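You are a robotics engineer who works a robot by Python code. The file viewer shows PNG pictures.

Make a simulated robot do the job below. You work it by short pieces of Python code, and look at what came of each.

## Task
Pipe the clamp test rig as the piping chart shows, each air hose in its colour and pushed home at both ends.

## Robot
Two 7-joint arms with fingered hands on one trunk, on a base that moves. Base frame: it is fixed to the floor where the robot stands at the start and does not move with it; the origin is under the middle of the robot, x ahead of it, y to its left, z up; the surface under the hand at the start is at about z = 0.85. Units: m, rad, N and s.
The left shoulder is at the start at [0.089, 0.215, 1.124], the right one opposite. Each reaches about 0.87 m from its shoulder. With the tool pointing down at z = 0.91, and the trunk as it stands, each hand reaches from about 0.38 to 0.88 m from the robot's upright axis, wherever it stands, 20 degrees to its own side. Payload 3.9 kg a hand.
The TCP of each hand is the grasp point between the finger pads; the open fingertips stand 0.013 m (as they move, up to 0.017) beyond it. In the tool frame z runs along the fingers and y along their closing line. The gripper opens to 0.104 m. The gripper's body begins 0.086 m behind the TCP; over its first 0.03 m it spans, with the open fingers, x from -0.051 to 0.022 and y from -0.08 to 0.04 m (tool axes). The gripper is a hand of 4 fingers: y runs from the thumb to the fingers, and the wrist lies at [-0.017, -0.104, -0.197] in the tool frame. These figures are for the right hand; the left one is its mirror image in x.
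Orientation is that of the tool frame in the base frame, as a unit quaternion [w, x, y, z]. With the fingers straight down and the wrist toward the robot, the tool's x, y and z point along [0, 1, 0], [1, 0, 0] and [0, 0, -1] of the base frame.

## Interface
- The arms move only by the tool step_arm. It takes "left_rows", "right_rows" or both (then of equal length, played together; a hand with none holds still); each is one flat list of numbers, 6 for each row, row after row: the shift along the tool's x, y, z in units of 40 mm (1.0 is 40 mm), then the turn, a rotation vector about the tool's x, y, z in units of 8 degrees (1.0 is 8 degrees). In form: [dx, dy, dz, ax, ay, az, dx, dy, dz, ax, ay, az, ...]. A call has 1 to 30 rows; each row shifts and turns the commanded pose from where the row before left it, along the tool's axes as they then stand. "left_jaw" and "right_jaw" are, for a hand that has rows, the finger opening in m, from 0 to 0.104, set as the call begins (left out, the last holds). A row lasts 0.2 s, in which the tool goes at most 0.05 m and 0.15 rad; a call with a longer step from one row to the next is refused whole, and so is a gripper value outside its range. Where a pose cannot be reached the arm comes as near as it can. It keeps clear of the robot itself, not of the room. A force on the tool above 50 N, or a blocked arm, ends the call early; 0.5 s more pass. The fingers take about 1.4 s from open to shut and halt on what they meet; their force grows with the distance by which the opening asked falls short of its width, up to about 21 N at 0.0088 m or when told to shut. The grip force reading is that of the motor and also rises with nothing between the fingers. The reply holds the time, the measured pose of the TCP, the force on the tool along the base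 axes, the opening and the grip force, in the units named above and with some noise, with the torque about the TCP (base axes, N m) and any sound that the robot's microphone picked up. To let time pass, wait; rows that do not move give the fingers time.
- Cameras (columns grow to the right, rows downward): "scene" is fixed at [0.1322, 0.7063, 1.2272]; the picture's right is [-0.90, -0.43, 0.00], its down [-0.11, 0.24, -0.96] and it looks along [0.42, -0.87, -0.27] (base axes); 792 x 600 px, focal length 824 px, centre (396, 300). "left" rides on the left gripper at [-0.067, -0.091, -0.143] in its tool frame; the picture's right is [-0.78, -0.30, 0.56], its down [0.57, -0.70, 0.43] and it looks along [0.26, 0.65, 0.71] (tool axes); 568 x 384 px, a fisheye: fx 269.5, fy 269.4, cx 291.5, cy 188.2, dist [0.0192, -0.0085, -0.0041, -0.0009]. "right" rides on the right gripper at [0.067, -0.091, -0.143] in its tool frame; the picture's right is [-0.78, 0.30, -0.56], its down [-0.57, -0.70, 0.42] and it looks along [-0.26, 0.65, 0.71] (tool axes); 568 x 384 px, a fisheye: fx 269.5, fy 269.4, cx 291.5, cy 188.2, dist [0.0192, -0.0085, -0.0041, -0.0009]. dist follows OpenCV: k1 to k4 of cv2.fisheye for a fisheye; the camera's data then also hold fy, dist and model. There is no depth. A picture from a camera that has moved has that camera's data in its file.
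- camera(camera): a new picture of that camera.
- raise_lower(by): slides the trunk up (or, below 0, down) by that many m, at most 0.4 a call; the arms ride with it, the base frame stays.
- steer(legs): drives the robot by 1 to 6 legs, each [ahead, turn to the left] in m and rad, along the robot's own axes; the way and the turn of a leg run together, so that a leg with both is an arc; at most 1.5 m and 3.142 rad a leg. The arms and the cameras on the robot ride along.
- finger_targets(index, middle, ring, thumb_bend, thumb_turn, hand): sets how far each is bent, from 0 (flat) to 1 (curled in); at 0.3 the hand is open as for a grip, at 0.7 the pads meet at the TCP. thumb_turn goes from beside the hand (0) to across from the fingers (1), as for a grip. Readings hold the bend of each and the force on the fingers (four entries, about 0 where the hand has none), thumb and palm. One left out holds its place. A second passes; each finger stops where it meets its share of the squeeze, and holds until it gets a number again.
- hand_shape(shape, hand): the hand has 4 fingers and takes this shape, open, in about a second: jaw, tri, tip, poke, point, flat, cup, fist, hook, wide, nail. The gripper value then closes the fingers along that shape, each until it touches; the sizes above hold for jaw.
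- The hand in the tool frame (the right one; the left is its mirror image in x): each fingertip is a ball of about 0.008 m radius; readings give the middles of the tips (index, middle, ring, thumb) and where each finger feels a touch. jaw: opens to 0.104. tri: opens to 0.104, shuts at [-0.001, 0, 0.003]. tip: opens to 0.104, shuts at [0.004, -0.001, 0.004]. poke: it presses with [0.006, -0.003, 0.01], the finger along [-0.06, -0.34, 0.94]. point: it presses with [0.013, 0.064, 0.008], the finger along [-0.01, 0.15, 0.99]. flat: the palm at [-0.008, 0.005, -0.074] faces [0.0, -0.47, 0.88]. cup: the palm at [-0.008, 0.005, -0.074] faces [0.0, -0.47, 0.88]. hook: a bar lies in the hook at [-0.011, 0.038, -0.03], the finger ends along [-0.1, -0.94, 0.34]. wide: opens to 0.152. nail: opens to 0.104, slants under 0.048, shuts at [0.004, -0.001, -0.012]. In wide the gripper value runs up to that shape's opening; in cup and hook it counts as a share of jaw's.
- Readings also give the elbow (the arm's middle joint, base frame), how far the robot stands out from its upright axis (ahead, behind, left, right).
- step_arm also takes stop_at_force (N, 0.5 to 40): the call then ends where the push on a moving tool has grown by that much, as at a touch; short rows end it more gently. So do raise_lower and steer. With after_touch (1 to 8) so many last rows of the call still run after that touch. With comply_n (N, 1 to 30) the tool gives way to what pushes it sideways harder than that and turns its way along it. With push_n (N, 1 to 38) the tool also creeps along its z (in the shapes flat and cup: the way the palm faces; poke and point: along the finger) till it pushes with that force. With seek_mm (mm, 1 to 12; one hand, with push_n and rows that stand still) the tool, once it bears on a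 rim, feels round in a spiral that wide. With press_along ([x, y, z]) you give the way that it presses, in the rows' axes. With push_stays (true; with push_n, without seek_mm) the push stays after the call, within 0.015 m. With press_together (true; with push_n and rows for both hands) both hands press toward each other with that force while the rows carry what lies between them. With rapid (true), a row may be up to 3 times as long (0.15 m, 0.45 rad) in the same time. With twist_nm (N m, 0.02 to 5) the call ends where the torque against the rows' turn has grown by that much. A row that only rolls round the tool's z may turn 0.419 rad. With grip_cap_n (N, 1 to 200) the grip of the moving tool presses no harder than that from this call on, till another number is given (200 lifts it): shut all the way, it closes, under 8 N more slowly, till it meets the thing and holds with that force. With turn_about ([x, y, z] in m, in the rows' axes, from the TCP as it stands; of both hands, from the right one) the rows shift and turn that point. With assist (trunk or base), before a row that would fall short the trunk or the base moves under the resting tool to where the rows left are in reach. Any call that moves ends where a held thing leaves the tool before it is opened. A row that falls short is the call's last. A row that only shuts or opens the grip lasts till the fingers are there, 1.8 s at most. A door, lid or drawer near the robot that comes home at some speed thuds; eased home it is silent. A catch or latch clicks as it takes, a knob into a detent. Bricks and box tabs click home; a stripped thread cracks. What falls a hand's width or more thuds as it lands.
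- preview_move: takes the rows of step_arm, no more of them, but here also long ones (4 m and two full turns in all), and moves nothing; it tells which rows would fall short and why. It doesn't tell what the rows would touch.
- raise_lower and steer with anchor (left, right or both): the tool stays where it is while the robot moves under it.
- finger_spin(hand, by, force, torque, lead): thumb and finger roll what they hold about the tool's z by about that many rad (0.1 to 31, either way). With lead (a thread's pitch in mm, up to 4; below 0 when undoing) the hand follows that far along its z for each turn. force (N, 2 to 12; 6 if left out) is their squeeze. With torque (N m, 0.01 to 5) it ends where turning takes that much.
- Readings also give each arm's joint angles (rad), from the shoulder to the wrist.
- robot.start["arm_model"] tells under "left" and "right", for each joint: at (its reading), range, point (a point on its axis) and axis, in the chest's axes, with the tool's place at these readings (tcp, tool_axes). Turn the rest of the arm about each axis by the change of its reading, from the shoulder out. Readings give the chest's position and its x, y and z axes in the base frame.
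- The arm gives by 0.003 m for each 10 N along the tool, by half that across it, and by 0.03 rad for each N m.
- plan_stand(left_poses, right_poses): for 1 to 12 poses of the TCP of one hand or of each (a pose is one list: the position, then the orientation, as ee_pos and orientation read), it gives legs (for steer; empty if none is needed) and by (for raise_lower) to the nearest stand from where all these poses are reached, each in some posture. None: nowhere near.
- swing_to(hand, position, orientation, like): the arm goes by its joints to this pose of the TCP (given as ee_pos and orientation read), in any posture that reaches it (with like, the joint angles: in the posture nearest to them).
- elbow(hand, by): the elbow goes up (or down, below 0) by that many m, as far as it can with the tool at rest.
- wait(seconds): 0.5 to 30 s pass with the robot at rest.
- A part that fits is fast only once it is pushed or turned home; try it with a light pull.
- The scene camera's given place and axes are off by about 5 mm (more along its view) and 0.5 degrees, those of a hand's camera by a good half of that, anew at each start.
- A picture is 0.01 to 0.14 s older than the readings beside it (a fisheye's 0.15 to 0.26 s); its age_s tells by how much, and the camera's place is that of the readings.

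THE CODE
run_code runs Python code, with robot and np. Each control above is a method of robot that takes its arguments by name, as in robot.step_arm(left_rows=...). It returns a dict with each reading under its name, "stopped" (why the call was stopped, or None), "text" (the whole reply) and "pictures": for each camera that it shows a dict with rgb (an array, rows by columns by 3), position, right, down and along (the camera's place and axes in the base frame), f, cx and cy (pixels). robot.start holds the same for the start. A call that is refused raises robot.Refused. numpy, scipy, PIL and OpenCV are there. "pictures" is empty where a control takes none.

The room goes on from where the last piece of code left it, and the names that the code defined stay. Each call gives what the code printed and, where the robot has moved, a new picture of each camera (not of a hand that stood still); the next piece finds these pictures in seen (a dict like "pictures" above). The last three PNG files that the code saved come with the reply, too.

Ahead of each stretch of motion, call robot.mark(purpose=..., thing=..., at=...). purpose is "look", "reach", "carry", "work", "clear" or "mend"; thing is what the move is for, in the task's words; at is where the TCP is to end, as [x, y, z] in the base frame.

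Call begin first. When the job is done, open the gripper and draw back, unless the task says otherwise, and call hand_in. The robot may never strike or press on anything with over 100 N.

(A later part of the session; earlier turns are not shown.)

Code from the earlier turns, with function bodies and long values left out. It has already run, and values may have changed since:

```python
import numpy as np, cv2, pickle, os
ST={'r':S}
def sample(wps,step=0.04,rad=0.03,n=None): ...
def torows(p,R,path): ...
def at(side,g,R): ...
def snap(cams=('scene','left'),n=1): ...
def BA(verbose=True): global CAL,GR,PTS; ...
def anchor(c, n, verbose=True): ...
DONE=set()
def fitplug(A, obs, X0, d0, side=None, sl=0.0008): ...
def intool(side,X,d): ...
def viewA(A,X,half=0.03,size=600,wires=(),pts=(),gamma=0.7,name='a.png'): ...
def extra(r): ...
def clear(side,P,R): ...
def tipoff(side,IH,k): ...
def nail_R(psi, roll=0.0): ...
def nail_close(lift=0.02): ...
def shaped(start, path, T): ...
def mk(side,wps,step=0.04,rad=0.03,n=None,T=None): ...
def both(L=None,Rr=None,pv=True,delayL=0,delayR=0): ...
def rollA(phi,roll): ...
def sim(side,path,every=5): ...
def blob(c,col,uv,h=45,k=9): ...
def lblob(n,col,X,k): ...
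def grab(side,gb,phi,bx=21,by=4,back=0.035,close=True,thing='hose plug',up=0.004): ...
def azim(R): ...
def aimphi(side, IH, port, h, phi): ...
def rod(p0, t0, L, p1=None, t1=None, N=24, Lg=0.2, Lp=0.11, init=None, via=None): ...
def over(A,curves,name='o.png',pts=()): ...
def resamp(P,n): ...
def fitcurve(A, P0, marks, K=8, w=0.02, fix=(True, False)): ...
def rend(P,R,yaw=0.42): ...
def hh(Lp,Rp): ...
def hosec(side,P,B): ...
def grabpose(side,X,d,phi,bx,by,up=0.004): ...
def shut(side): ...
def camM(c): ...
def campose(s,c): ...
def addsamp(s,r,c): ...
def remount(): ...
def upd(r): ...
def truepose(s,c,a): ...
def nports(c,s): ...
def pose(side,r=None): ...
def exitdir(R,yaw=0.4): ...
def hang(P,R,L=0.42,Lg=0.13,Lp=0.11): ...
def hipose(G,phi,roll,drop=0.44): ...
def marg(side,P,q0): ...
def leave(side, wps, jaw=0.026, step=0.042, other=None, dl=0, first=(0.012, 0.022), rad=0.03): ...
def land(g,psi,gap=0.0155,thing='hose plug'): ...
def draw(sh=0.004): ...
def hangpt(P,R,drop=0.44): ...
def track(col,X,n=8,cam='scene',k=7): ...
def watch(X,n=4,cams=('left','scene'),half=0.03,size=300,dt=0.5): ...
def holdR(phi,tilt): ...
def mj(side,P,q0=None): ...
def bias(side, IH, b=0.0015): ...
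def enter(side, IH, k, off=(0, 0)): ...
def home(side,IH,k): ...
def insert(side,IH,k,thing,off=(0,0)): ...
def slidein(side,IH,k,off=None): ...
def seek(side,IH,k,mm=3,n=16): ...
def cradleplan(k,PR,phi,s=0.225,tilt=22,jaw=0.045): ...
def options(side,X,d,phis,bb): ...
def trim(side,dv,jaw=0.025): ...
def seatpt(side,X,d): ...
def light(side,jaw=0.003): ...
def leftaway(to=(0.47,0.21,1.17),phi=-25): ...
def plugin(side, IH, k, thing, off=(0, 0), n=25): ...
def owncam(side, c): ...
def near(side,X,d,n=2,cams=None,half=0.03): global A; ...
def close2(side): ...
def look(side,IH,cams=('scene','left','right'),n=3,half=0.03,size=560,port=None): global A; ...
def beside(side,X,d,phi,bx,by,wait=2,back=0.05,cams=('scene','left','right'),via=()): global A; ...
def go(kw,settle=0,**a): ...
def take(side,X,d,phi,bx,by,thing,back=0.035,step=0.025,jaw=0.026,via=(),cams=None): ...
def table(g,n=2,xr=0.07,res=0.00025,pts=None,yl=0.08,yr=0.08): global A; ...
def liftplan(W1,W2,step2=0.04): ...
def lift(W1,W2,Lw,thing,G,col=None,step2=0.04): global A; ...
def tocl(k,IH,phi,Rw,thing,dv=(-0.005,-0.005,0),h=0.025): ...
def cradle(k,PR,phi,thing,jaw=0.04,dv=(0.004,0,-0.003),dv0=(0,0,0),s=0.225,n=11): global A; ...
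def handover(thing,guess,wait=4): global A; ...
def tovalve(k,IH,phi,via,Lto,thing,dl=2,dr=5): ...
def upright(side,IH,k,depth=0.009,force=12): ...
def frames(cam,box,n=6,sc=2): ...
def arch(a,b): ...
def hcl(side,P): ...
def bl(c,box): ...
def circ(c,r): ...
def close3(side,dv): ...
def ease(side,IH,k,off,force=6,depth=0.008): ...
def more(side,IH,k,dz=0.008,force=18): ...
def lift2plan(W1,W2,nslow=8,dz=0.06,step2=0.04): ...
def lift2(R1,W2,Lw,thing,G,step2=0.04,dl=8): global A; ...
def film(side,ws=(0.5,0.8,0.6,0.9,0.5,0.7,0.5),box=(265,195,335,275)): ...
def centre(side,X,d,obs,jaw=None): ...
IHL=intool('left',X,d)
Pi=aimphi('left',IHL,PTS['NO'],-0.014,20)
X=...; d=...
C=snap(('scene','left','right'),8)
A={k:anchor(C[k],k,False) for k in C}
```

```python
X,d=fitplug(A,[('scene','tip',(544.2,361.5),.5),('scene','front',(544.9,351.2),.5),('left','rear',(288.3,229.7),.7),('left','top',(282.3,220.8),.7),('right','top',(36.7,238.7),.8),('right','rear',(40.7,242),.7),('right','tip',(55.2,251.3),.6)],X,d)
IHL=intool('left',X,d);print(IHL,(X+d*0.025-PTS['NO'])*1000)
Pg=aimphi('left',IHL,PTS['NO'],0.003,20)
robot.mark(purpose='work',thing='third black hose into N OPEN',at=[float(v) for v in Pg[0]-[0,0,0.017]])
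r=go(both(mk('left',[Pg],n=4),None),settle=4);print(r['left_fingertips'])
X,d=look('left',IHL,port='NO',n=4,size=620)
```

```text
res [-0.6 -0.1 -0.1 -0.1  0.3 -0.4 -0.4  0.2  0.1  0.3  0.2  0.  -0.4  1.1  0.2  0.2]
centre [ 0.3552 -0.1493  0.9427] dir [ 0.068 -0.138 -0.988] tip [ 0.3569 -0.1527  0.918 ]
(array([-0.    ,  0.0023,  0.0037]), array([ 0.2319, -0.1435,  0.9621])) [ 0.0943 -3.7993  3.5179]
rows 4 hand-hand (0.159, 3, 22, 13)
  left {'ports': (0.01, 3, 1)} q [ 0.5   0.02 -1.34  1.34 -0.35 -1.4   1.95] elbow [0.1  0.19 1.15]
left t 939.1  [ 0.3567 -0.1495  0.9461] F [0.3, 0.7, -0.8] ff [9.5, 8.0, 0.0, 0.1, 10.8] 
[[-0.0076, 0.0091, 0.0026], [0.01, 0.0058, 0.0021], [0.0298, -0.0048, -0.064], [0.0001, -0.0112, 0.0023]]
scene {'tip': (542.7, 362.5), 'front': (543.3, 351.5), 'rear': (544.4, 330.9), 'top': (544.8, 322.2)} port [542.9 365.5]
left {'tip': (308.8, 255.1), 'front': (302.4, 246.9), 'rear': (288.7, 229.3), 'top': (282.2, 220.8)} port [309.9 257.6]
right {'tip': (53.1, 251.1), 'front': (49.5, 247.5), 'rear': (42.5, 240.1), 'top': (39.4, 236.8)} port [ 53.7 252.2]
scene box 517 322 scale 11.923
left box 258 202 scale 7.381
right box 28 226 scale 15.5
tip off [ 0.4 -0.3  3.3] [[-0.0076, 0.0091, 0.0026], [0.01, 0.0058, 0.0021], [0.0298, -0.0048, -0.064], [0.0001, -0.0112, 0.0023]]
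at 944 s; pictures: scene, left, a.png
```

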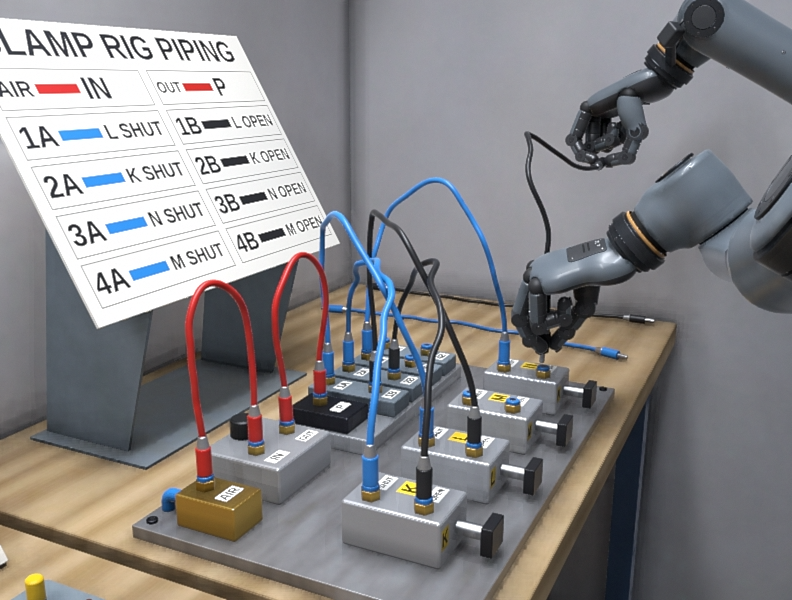

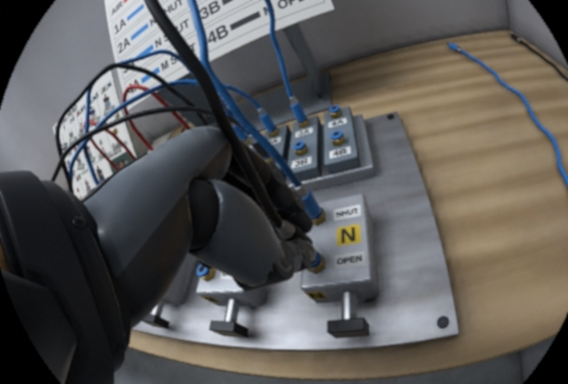

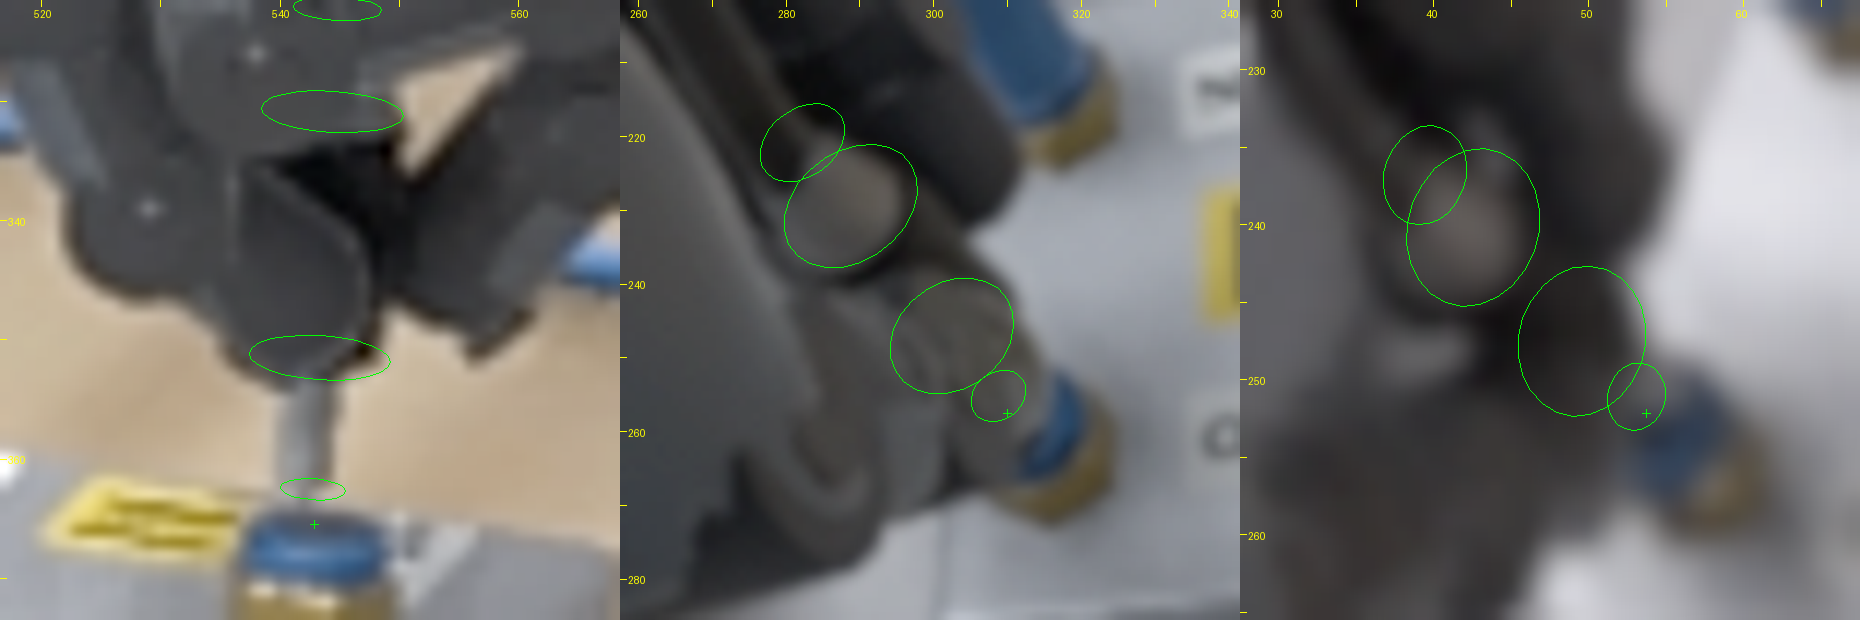

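```python
X,d=fitplug(A,[('scene','tip',(541.8,361.8),.5),('scene','front',(543,351.2),.6),('left','rear',(288.3,229.3),.7),('left','top',(282,220.8),.7),('right','rear',(42.3,240.3),.7),('right','tip',(54.2,250.6),.8)],X,d)
IHL=intool('left',X,d);o=(X+d*0.025-PTS['NO']);print(IHL,o*1000)
def putin(side,IH,k,off):
    p,R=pose(side);e=tipoff(side,IH,k);o=np.r_[off,0]
    path=[(p-o-[0,0,max(0,e[2]-0.003)],R)]+[(p-o-[0,0,e[2]-z],R) for z in (min(0.001,e[2]-0.0005),-0.0015,-0.004)]
    r=upd(robot.step_arm(**{side+'_rows':torows(p,R,path)},stop_at_force=6));e=tipoff(side,IH,k)
    print('ease',r['t'],r['stopped'] and r['stopped'][:16],np.round(e*1000,1),r[side+'_force'],r[side+'_finger forces'])
    if r['stopped'] or e[2]>-0.0018 or r[side+'_force'][2]>4: return None
    e=upright(side,IH,k,depth=0.0135+e[2]+0.0125,force=27);h=ST['r'].get('heard')
    if not h and e[2]<-0.008 and not ST['r']['stopped']: h=more(side,IH,k,0.008)
    if h: DONE.add(k)
    return h
h=putin('left',IHL,'NO',o[:2])
X,d=look('left',IHL,port='NO',n=3,size=620)
```

```text
res [ 0.3  0.2 -0.3 -0.3  0.5 -0.3 -0.4  0.4  0.3 -0.3 -0.4 -0.2  0.1  0. ]
centre [ 0.3577 -0.1495  0.943 ] dir [ 0.03  -0.028 -0.999] tip [ 0.3584 -0.1502  0.918 ]
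(array([-0.0005,  0.0025,  0.0036]), array([ 0.1979, -0.1219,  0.9726])) [ 1.5956 -1.2799  3.5512]
ease 948.6 stopped in row 4 [ 1. -1. -1.] [-0.1, 0.5, 1.1] [14.9, 10.5, 0.0, 0.0, 17.1, 0.0]
scene {'tip': (542.2, 365.9), 'front': (543.1, 355.1), 'rear': (544.8, 334.8), 'top': (545.5, 326.3)} port [542.9 365.5]
left {'tip': (311.5, 253.1), 'front': (304.8, 245.4), 'rear': (290.4, 228.8), 'top': (283.5, 220.7)} port [309.7 253.9]
right {'tip': (54.8, 251.9), 'front': (51.0, 248.6), 'rear': (43.5, 241.9), 'top': (40.2, 238.9)} port [ 53.7 252.1]
scene box 517 325 scale 11.923
left box 260 200 scale 7.381
right box 29 227 scale 15.5
tip off [ 1. -1. -1.] [[-0.0076, 0.0091, 0.0026], [0.01, 0.0058, 0.0021], [0.0298, -0.0048, -0.064], [-0.0013, -0.0094, 0.0009]]
at 949 s; pictures: scene, left, a.png
```

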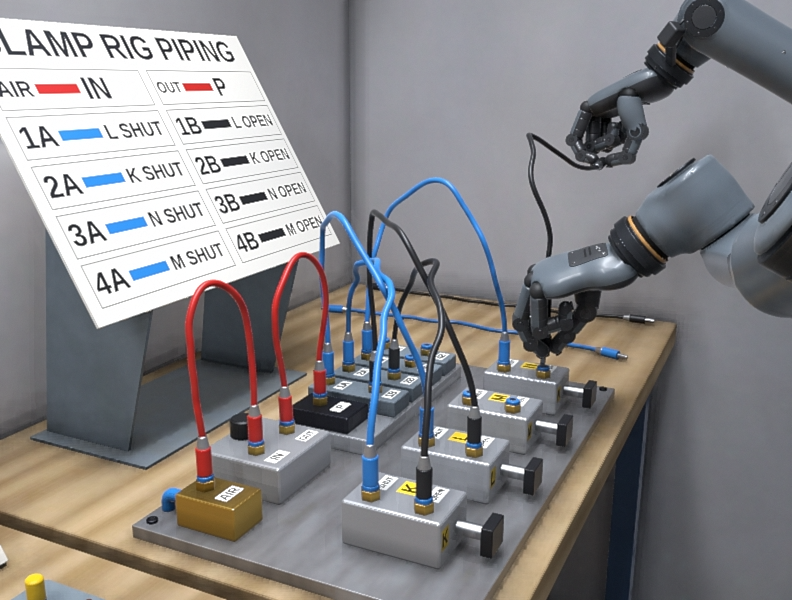

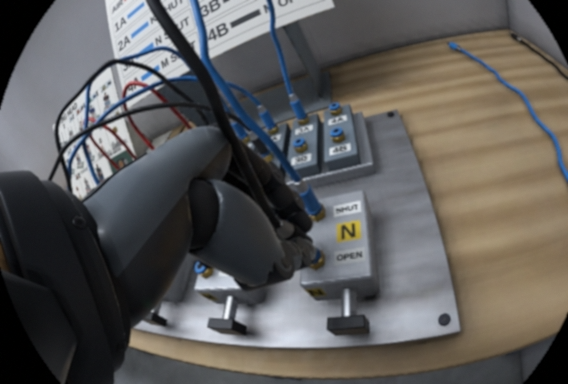

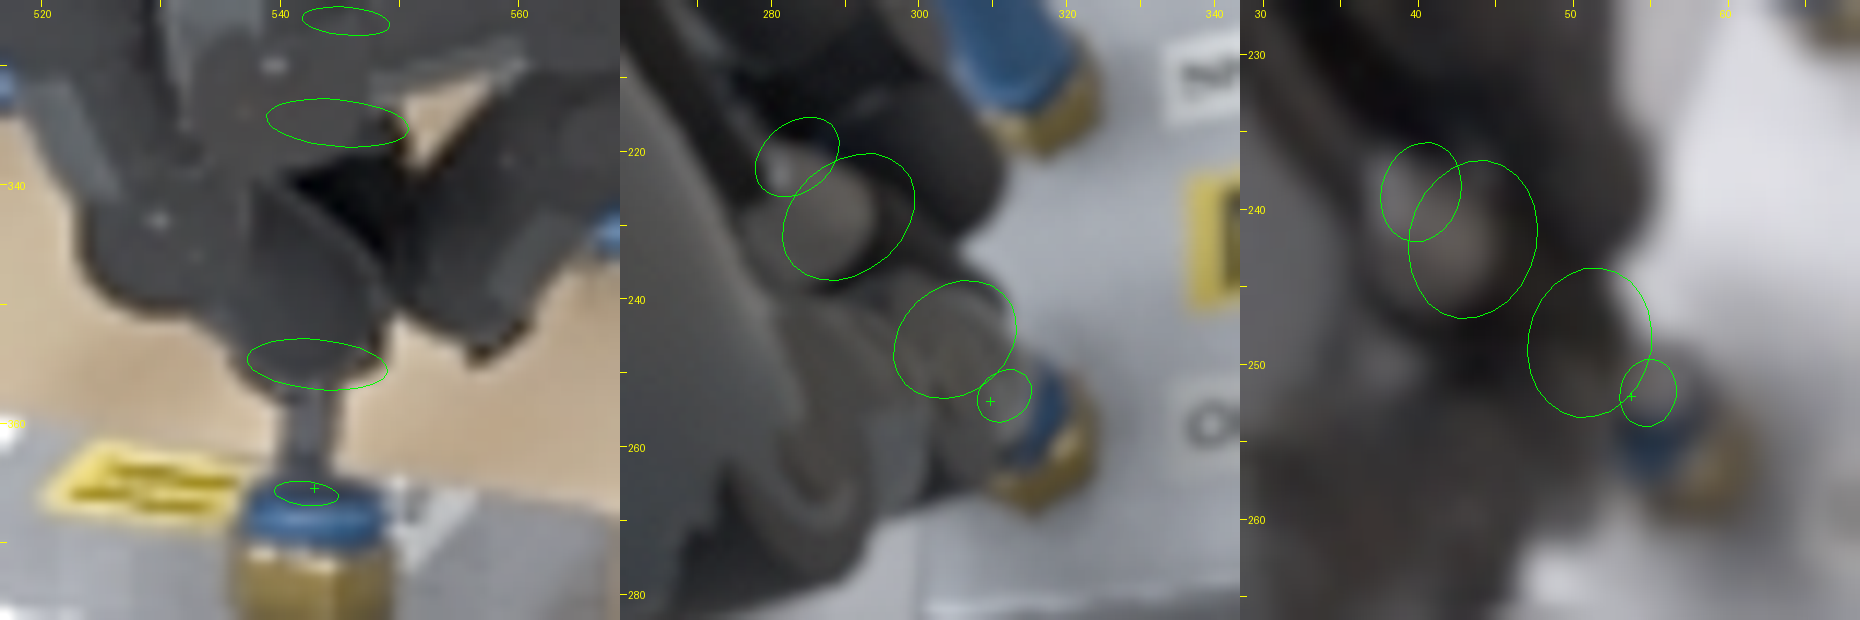

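```python
C=snap(('scene','left','right'),8);A={k:anchor(C[k],k,False) for k in C}
viewA(A,PTS['NO']+[0,0,0.018],0.028,620,gamma=0.5);print(ST['r']['left_fingertips'])
```

```text
scene box 519 326 scale 12.917
left box 261 203 scale 7.949
right box 29 228 scale 16.316
[[-0.0076, 0.0091, 0.0026], [0.01, 0.0058, 0.0021], [0.0298, -0.0048, -0.064], [-0.0013, -0.0094, 0.0009]]
at 949 s; pictures: a.png
```

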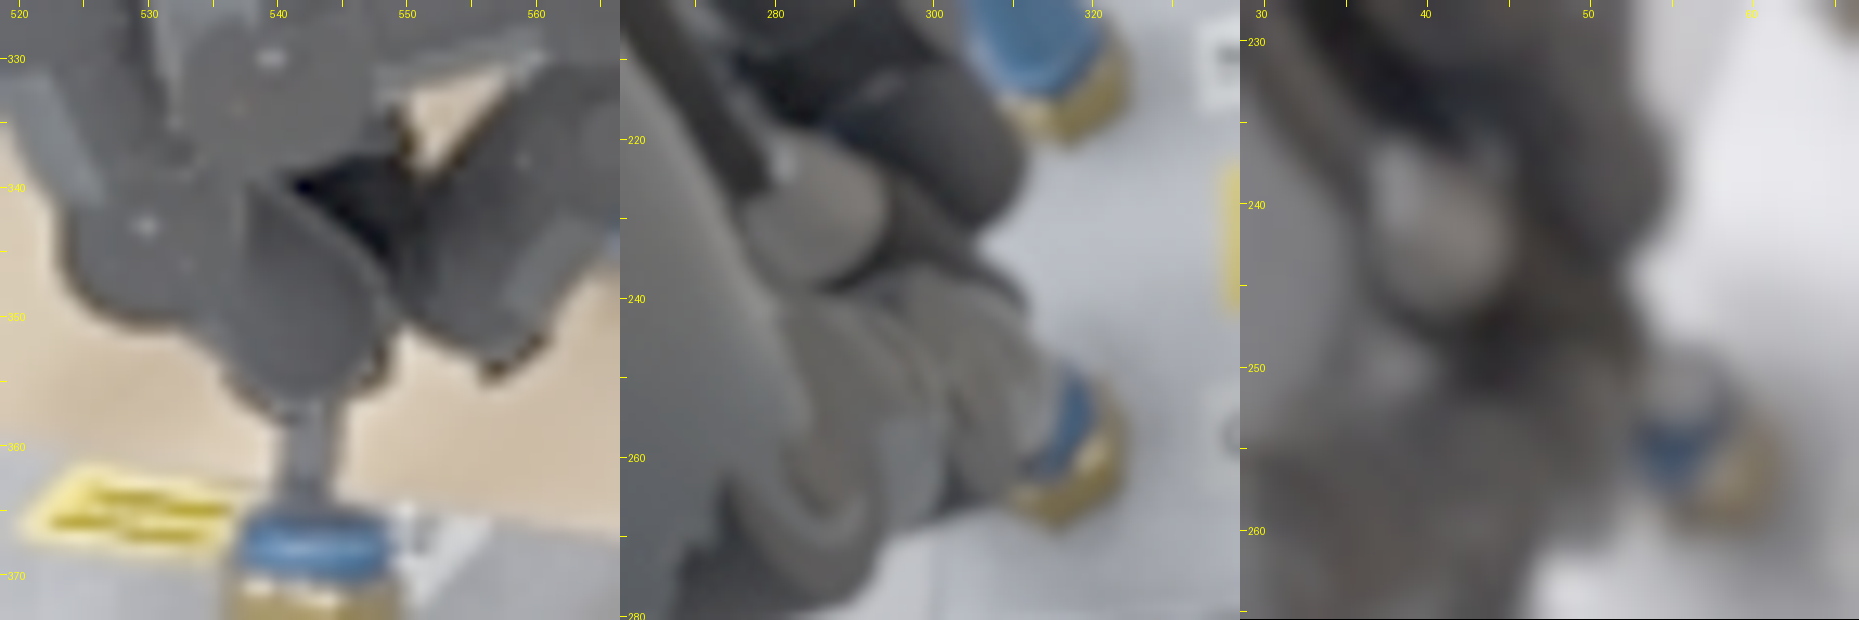

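```python
X,d=fitplug(A,[('scene','tip',(541.5,364.8),.5),('scene','front',(542.8,354.5),.6),('left','rear',(285.5,230.3),.7),('left','top',(278,222.5),.7),('right','top',(36.7,239),.8),('right','rear',(41,242.5),.7),('right','tip',(55.5,251.2),.6)],X,d)
IHL=intool('left',X,d); o=(X+d*0.025-PTS['NO']); print(IHL,o*1000)
```

```text
res [ 0.3 -0.1  0.  -0.1  0.6 -0.3 -0.7  0.9  0.9 -0.1  0.6 -1.  -0.6 -0.2  0.2  0.1]
centre [ 0.3566 -0.1475  0.9392] dir [ 0.085 -0.121 -0.989] tip [ 0.3587 -0.1505  0.9145]
(array([0.001 , 0.0029, 0.0024]), array([ 0.0976, -0.1054,  0.9896])) [ 1.8841 -1.5846  0.0446]
at 949 s; pictures: none, as the robot has not moved
```

```python
Pg=aimphi('left',IHL,PTS['NO'],0.002,20);print({k:v for k,v in clear('left',*aimphi('left',IHL,PTS['NO'],-0.014,20)).items() if v[0]<0.02})
p,R=pose('left');m=[(p+[0,0,0.0015],R)]+sample([(p+[0,0,0.0015],R),Pg],0.04,0.03,4)
r=go(both(m,None),settle=4);print(r['left_fingertips'])
X,d=look('left',IHL,port='NO',n=5,size=620)
```

```text
{'blocks': (0.014, 12), 'ports': (0.006, 1)}
rows 5 hand-hand (0.135, 4, 22, 13)
  left {'ports': (0.007, 4, 1)} q [ 0.54 -0.07 -1.31  1.24 -0.26 -1.49  1.84] elbow [0.1  0.16 1.16]
left t 950.4  [ 0.3547 -0.151   0.9433] F [0.0, 0.2, 0.2] ff [11.6, 8.6, 0.0, 0.0, 11.7] 
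[[-0.0076, 0.0091, 0.0026], [0.01, 0.0058, 0.0021], [0.0298, -0.0048, -0.064], [0.0005, -0.0099, 0.0023]]
scene {'tip': (542.6, 364.0), 'front': (543.1, 352.9), 'rear': (544.2, 332.3), 'top': (544.6, 323.6)} port [542.9 365.5]
left {'tip': (310.3, 251.9), 'front': (302.0, 245.1), 'rear': (284.3, 230.6), 'top': (275.8, 223.6)} port [312.2 252.9]
right {'tip': (52.8, 251.3), 'front': (49.3, 247.7), 'rear': (42.4, 240.4), 'top': (39.4, 237.1)} port [ 53.7 252.1]
scene box 517 323 scale 11.923
left box 257 200 scale 7.381
right box 28 226 scale 15.5
tip off [0.3 0.7 1.9] [[-0.0076, 0.0091, 0.0026], [0.01, 0.0058, 0.0021], [0.0298, -0.0048, -0.064], [0.0005, -0.0099, 0.0023]]
at 956 s; pictures: scene, left, a.png
```

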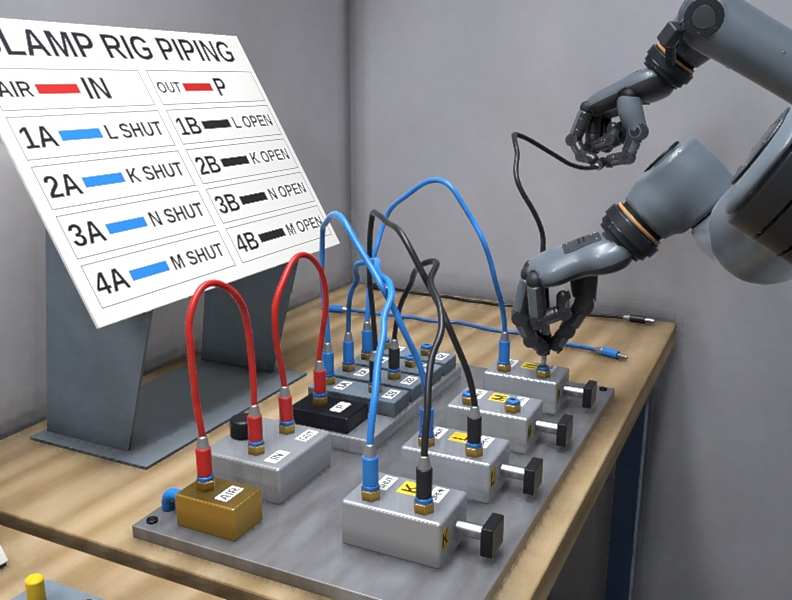

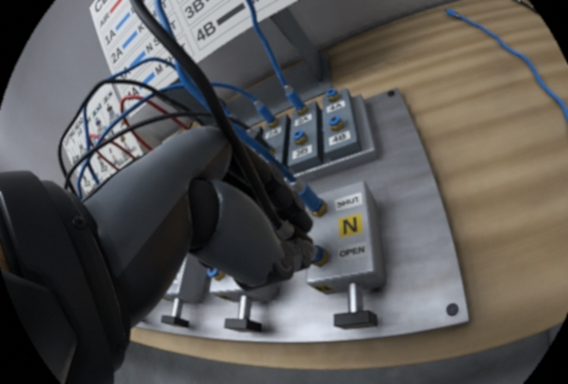

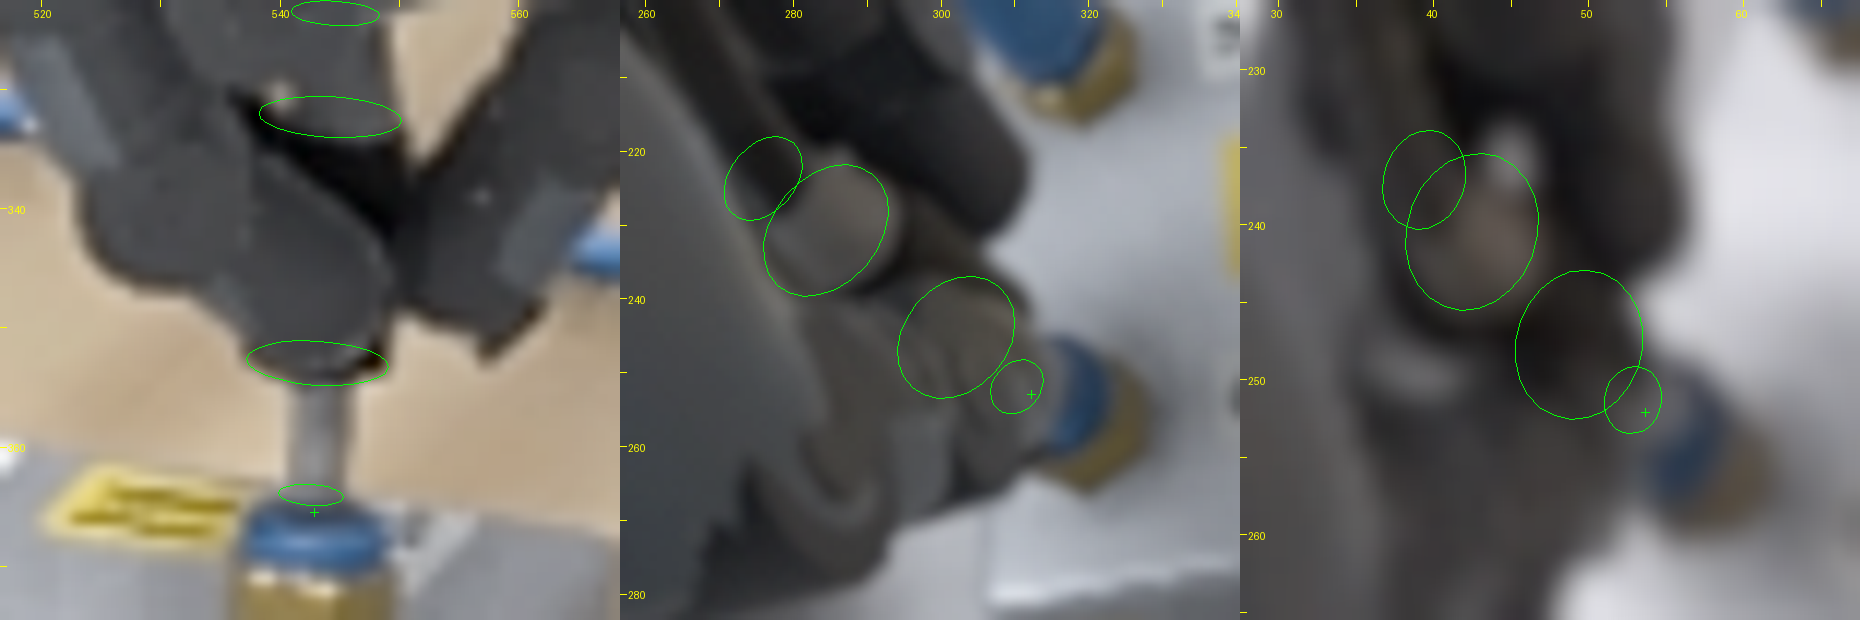

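```python
h=putin('left',IHL,'NO',np.array([0.0005,-0.001]))
X,d=look('left',IHL,port='NO',n=3,size=620)
```

```text
ease 960.4 None [-1.3  2.2 -2.2] [-0.7, 0.9, 4.6] [12.6, 9.4, 0.0, 0.0, 14.0, 0.0]
scene {'tip': (543.3, 368.1), 'front': (543.9, 357.0), 'rear': (545.1, 336.4), 'top': (545.5, 327.7)} port [542.9 365.5]
left {'tip': (310.2, 251.9), 'front': (301.8, 245.1), 'rear': (284.1, 230.6), 'top': (275.7, 223.6)} port [311.5 248.7]
right {'tip': (53.0, 253.0), 'front': (49.5, 249.5), 'rear': (42.7, 242.4), 'top': (39.6, 239.2)} port [ 54. 252.]
scene box 518 327 scale 11.923
left box 257 200 scale 7.381
right box 28 228 scale 15.5
tip off [-1.3  2.2 -2.2] [[-0.0076, 0.0091, 0.0026], [0.01, 0.0058, 0.0021], [0.0298, -0.0048, -0.064], [0.0002, -0.0108, 0.0032]]
at 960 s; pictures: scene, left, a.png
```

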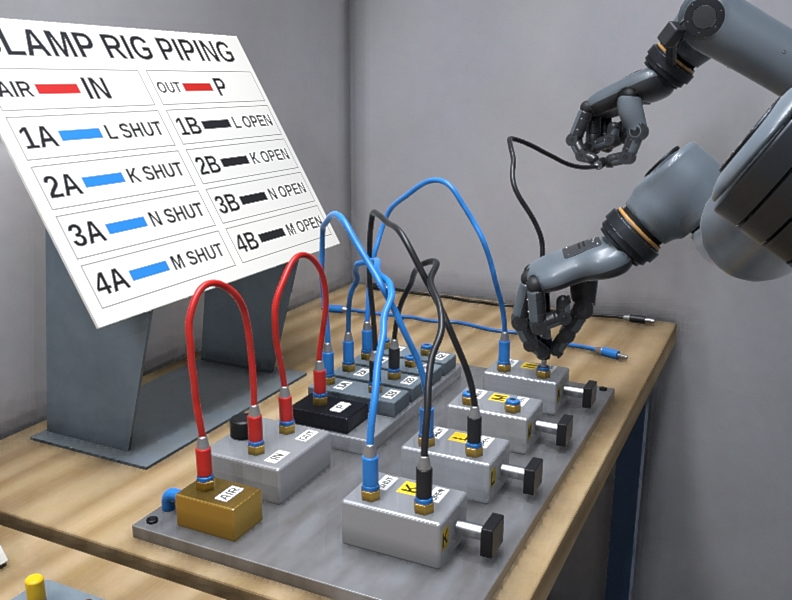

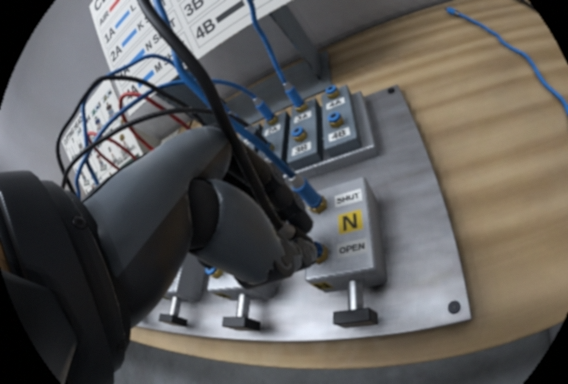

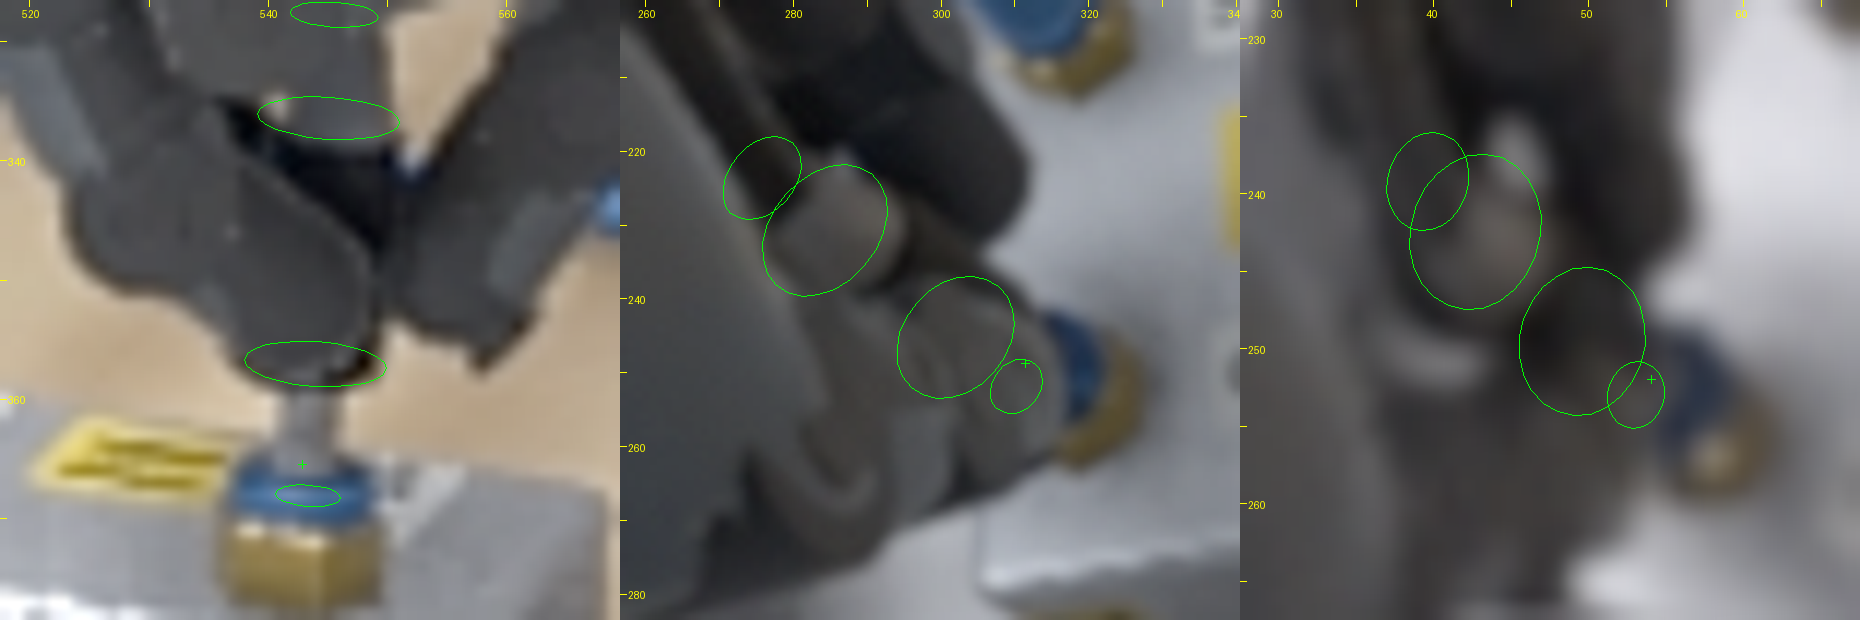

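```python
e=upright('left',IHL,'NO',depth=0.0215,force=25);h=ST['r'].get('heard')
if not h and e[2]<-0.008 and not ST['r']['stopped']: h=more('left',IHL,'NO',0.008)
X,d=look('left',IHL,port='NO',n=3,size=620)
```

```text
None [  0.1   1.6 -14.7] [-1.0, 4.8, 22.9] [16.7, 20.1, 0.0, 0.1, 23.2, 0.0] snap
scene {'tip': (541.8, 378.3), 'front': (542.5, 367.4), 'rear': (543.8, 346.9), 'top': (544.4, 338.4)} port [542.9 365.5]
left {'tip': (310.2, 251.8), 'front': (301.9, 245.1), 'rear': (284.1, 230.6), 'top': (275.7, 223.6)} port [302.6 243.6]
right {'tip': (58.2, 255.1), 'front': (54.9, 252.0), 'rear': (48.5, 245.5), 'top': (45.6, 242.6)} port [ 55.4 251.8]
scene box 516 337 scale 11.923
left box 257 200 scale 7.381
right box 33 230 scale 15.5
tip off [  0.1   1.6 -14.7] [[-0.0077, 0.0111, 0.0042], [0.01, 0.0058, 0.0021], [0.0298, -0.0048, -0.064], [-0.0009, -0.0091, 0.0021]]
at 963 s; pictures: scene, left, a.png
```

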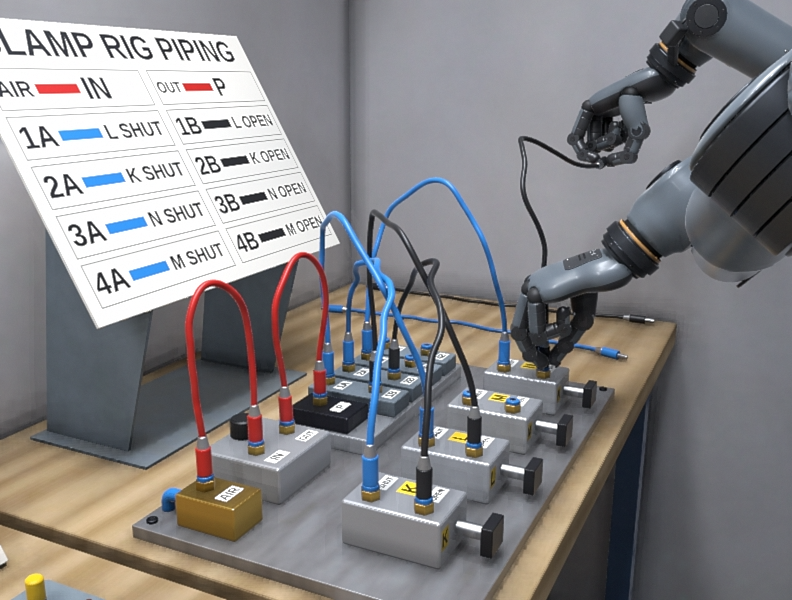

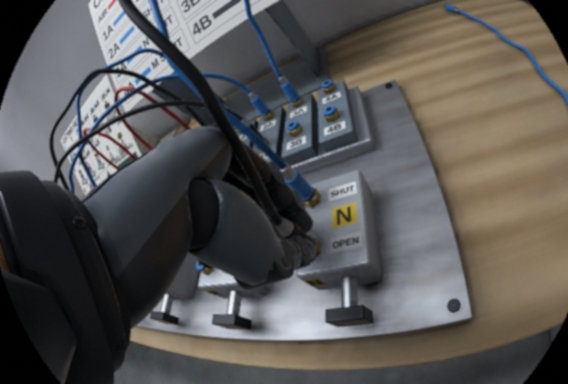

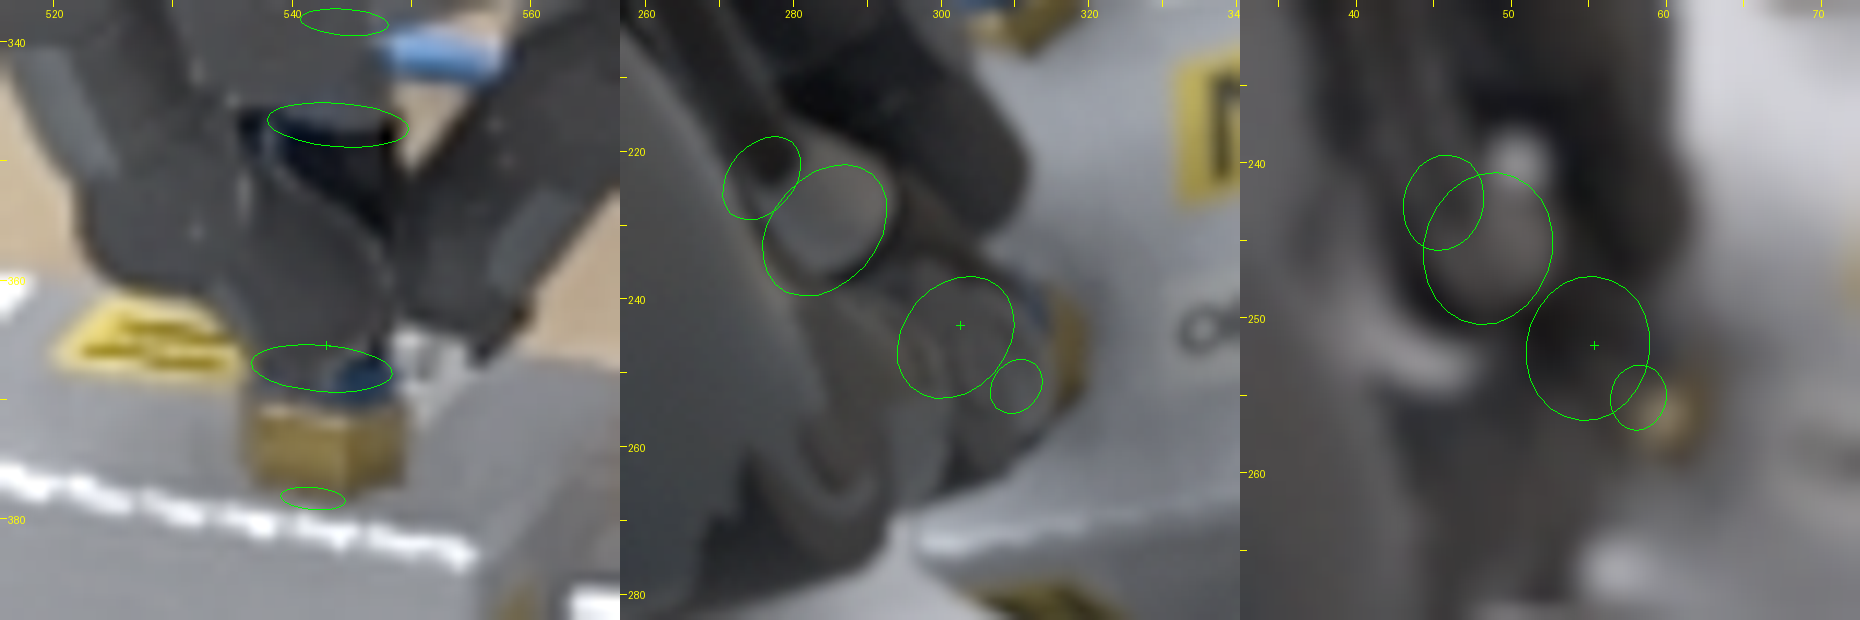

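```python
DONE.add('NO')
cv0=rod(PTS['NO']+[0,0,0.033],[0,0,1],0.42,*rend(*pose('right')),Lg=0.13)
over({k:A[k] for k in ('scene','right')},[cv0]);print(np.round(cv0[::2],3).tolist())
for ph in (-8,-14,-20):
    PR=at('right',(0.35,-0.38,1.025),holdR(ph,30));cv,W=cradleplan('NO',PR,8);print(ph,np.round([w[0] for w in W],3).tolist(),[mj('left',w) for w in W],mj('right',PR))
```

```text
[[0.357, -0.149, 0.947], [0.356, -0.145, 0.982], [0.354, -0.136, 1.016], [0.35, -0.129, 1.05], [0.345, -0.129, 1.085], [0.341, -0.141, 1.117], [0.338, -0.165, 1.142], [0.337, -0.197, 1.157], [0.339, -0.232, 1.16], [0.342, -0.266, 1.155], [0.347, -0.3, 1.146], [0.351, -0.333, 1.136], [0.356, -0.367, 1.128]]
-8 [[0.34, -0.125, 1.034], [0.308, -0.148, 1.085], [0.29, -0.206, 1.098]] [(0.43, 6), (0.48, 6), (0.41, 6)] (0.56, 4)
-14 [[0.344, -0.124, 1.035], [0.32, -0.146, 1.089], [0.306, -0.205, 1.104]] [(0.44, 6), (0.49, 6), (0.42, 6)] (0.52, 4)
-20 [[0.349, -0.123, 1.035], [0.333, -0.144, 1.093], [0.324, -0.203, 1.11]] [(0.45, 6), (0.5, 6), (0.44, 6)] (0.48, 4)
at 963 s; pictures: o.png
```

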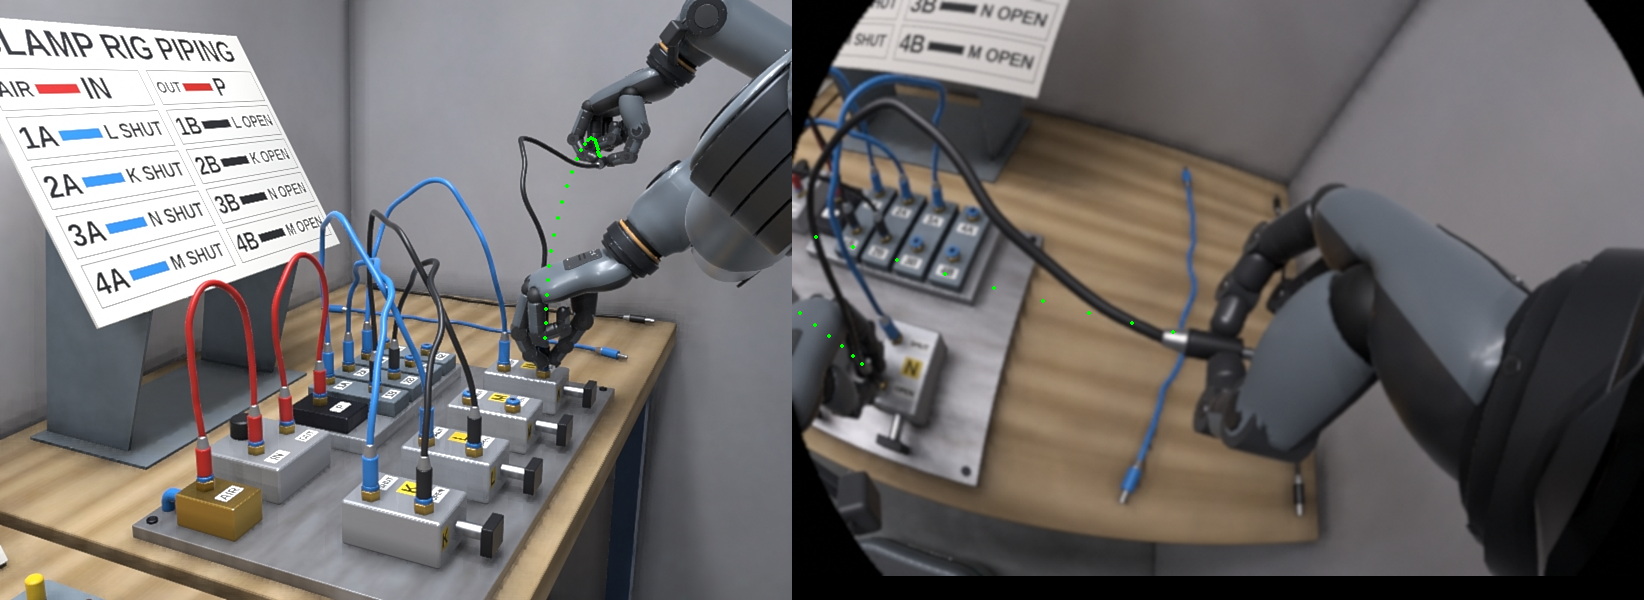

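```python
PR=at('right',(0.35,-0.38,1.025),holdR(-8,30))
cradle('NO',PR,8,'third black hose, middle',jaw=0.038,dv0=(0.012,0,0),dv=(0.062,0,-0.002))
```

```text
[[ 0.352 -0.125  1.034]
 [ 0.345 -0.148  1.084]
 [ 0.352 -0.206  1.096]]
rows 13 hand-hand (0.13, 5, 22, 22)
  left {'blocks': (0.011, 0, 12), 'ports': (-0.005, 0, 1)} q [ 0.79  0.11 -1.24  1.69  0.08 -1.46  1.81] elbow [0.16 0.2  1.2 ]
  right {} q [-0.2   0.37  0.34  1.93  0.93 -1.2   0.07] elbow [-0.09 -0.33  1.14]
(0.51, 2) (0.56, 4)
left t 965.5  [ 0.357  -0.2084  1.0981] F [0.5, 0.1, 0.3] ff [0.0, 0.0, 0.1, 0.1, 0.0] 
right t 965.5  [ 0.3536 -0.3795  1.0089] F [0.0, 0.2, 0.8] ff [7.1, 0.0, 0.0, 0.1, 6.3] 
scene box 514 128 scale 5.769
left box 194 133 scale 3.158
at 966 s; pictures: scene, right, left, a.png
```

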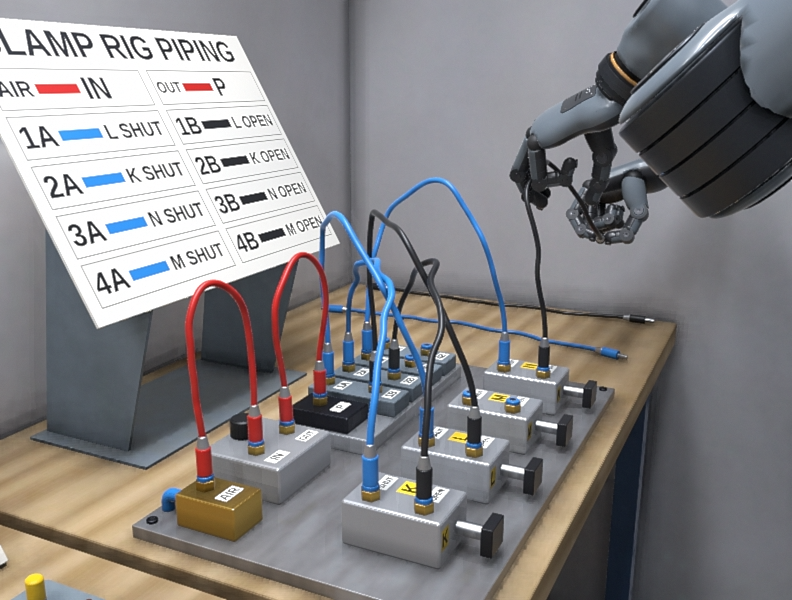

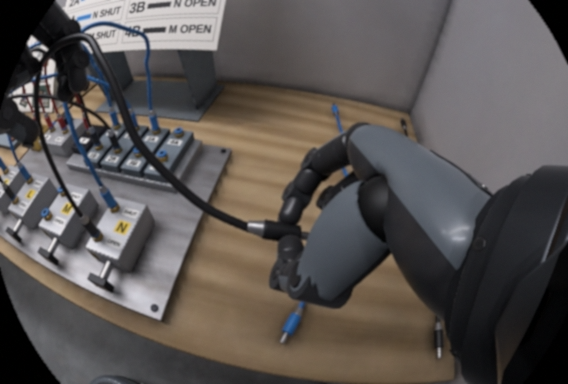

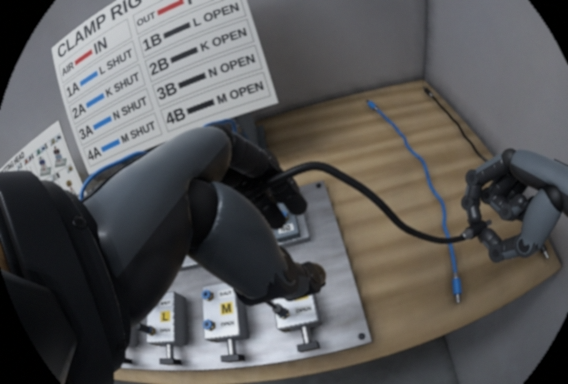

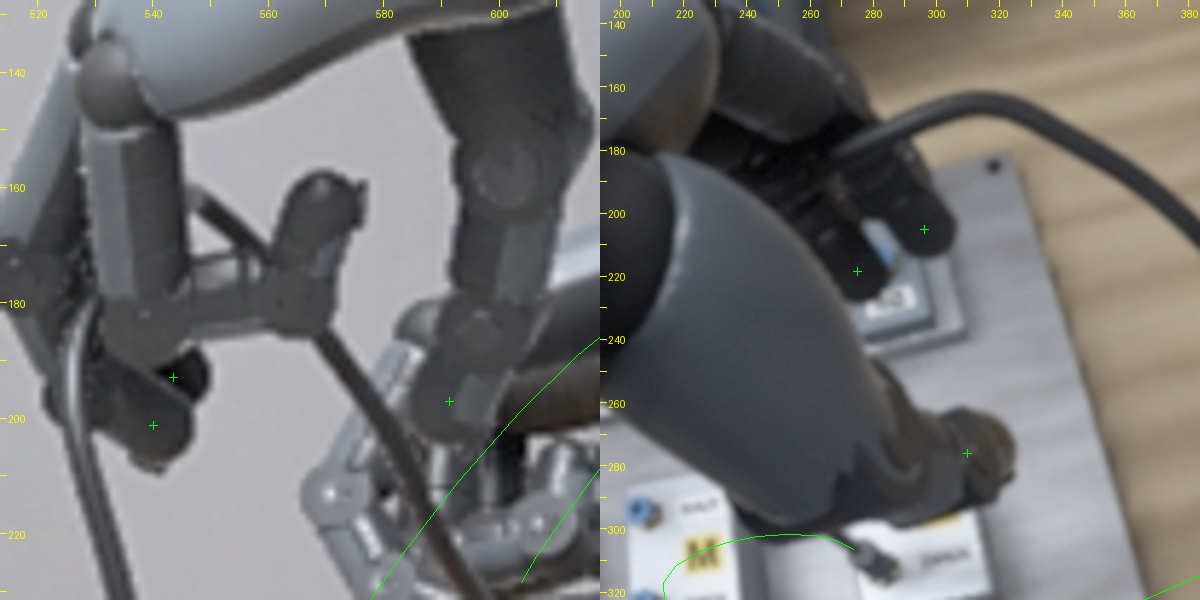

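```python
handover('third black hose, second plug',(0.32,-0.315,0.945),2)
```

```text
967.8 [0.1, 0.0, 0.0, 0.1, 0.1, 0.0] 0.0003
971.1 None
scene box 564 262 scale 6.667
left box 370 249 scale 6.122
right box 133 225 scale 4.545
at 974 s; pictures: scene, right, left, a.png
```

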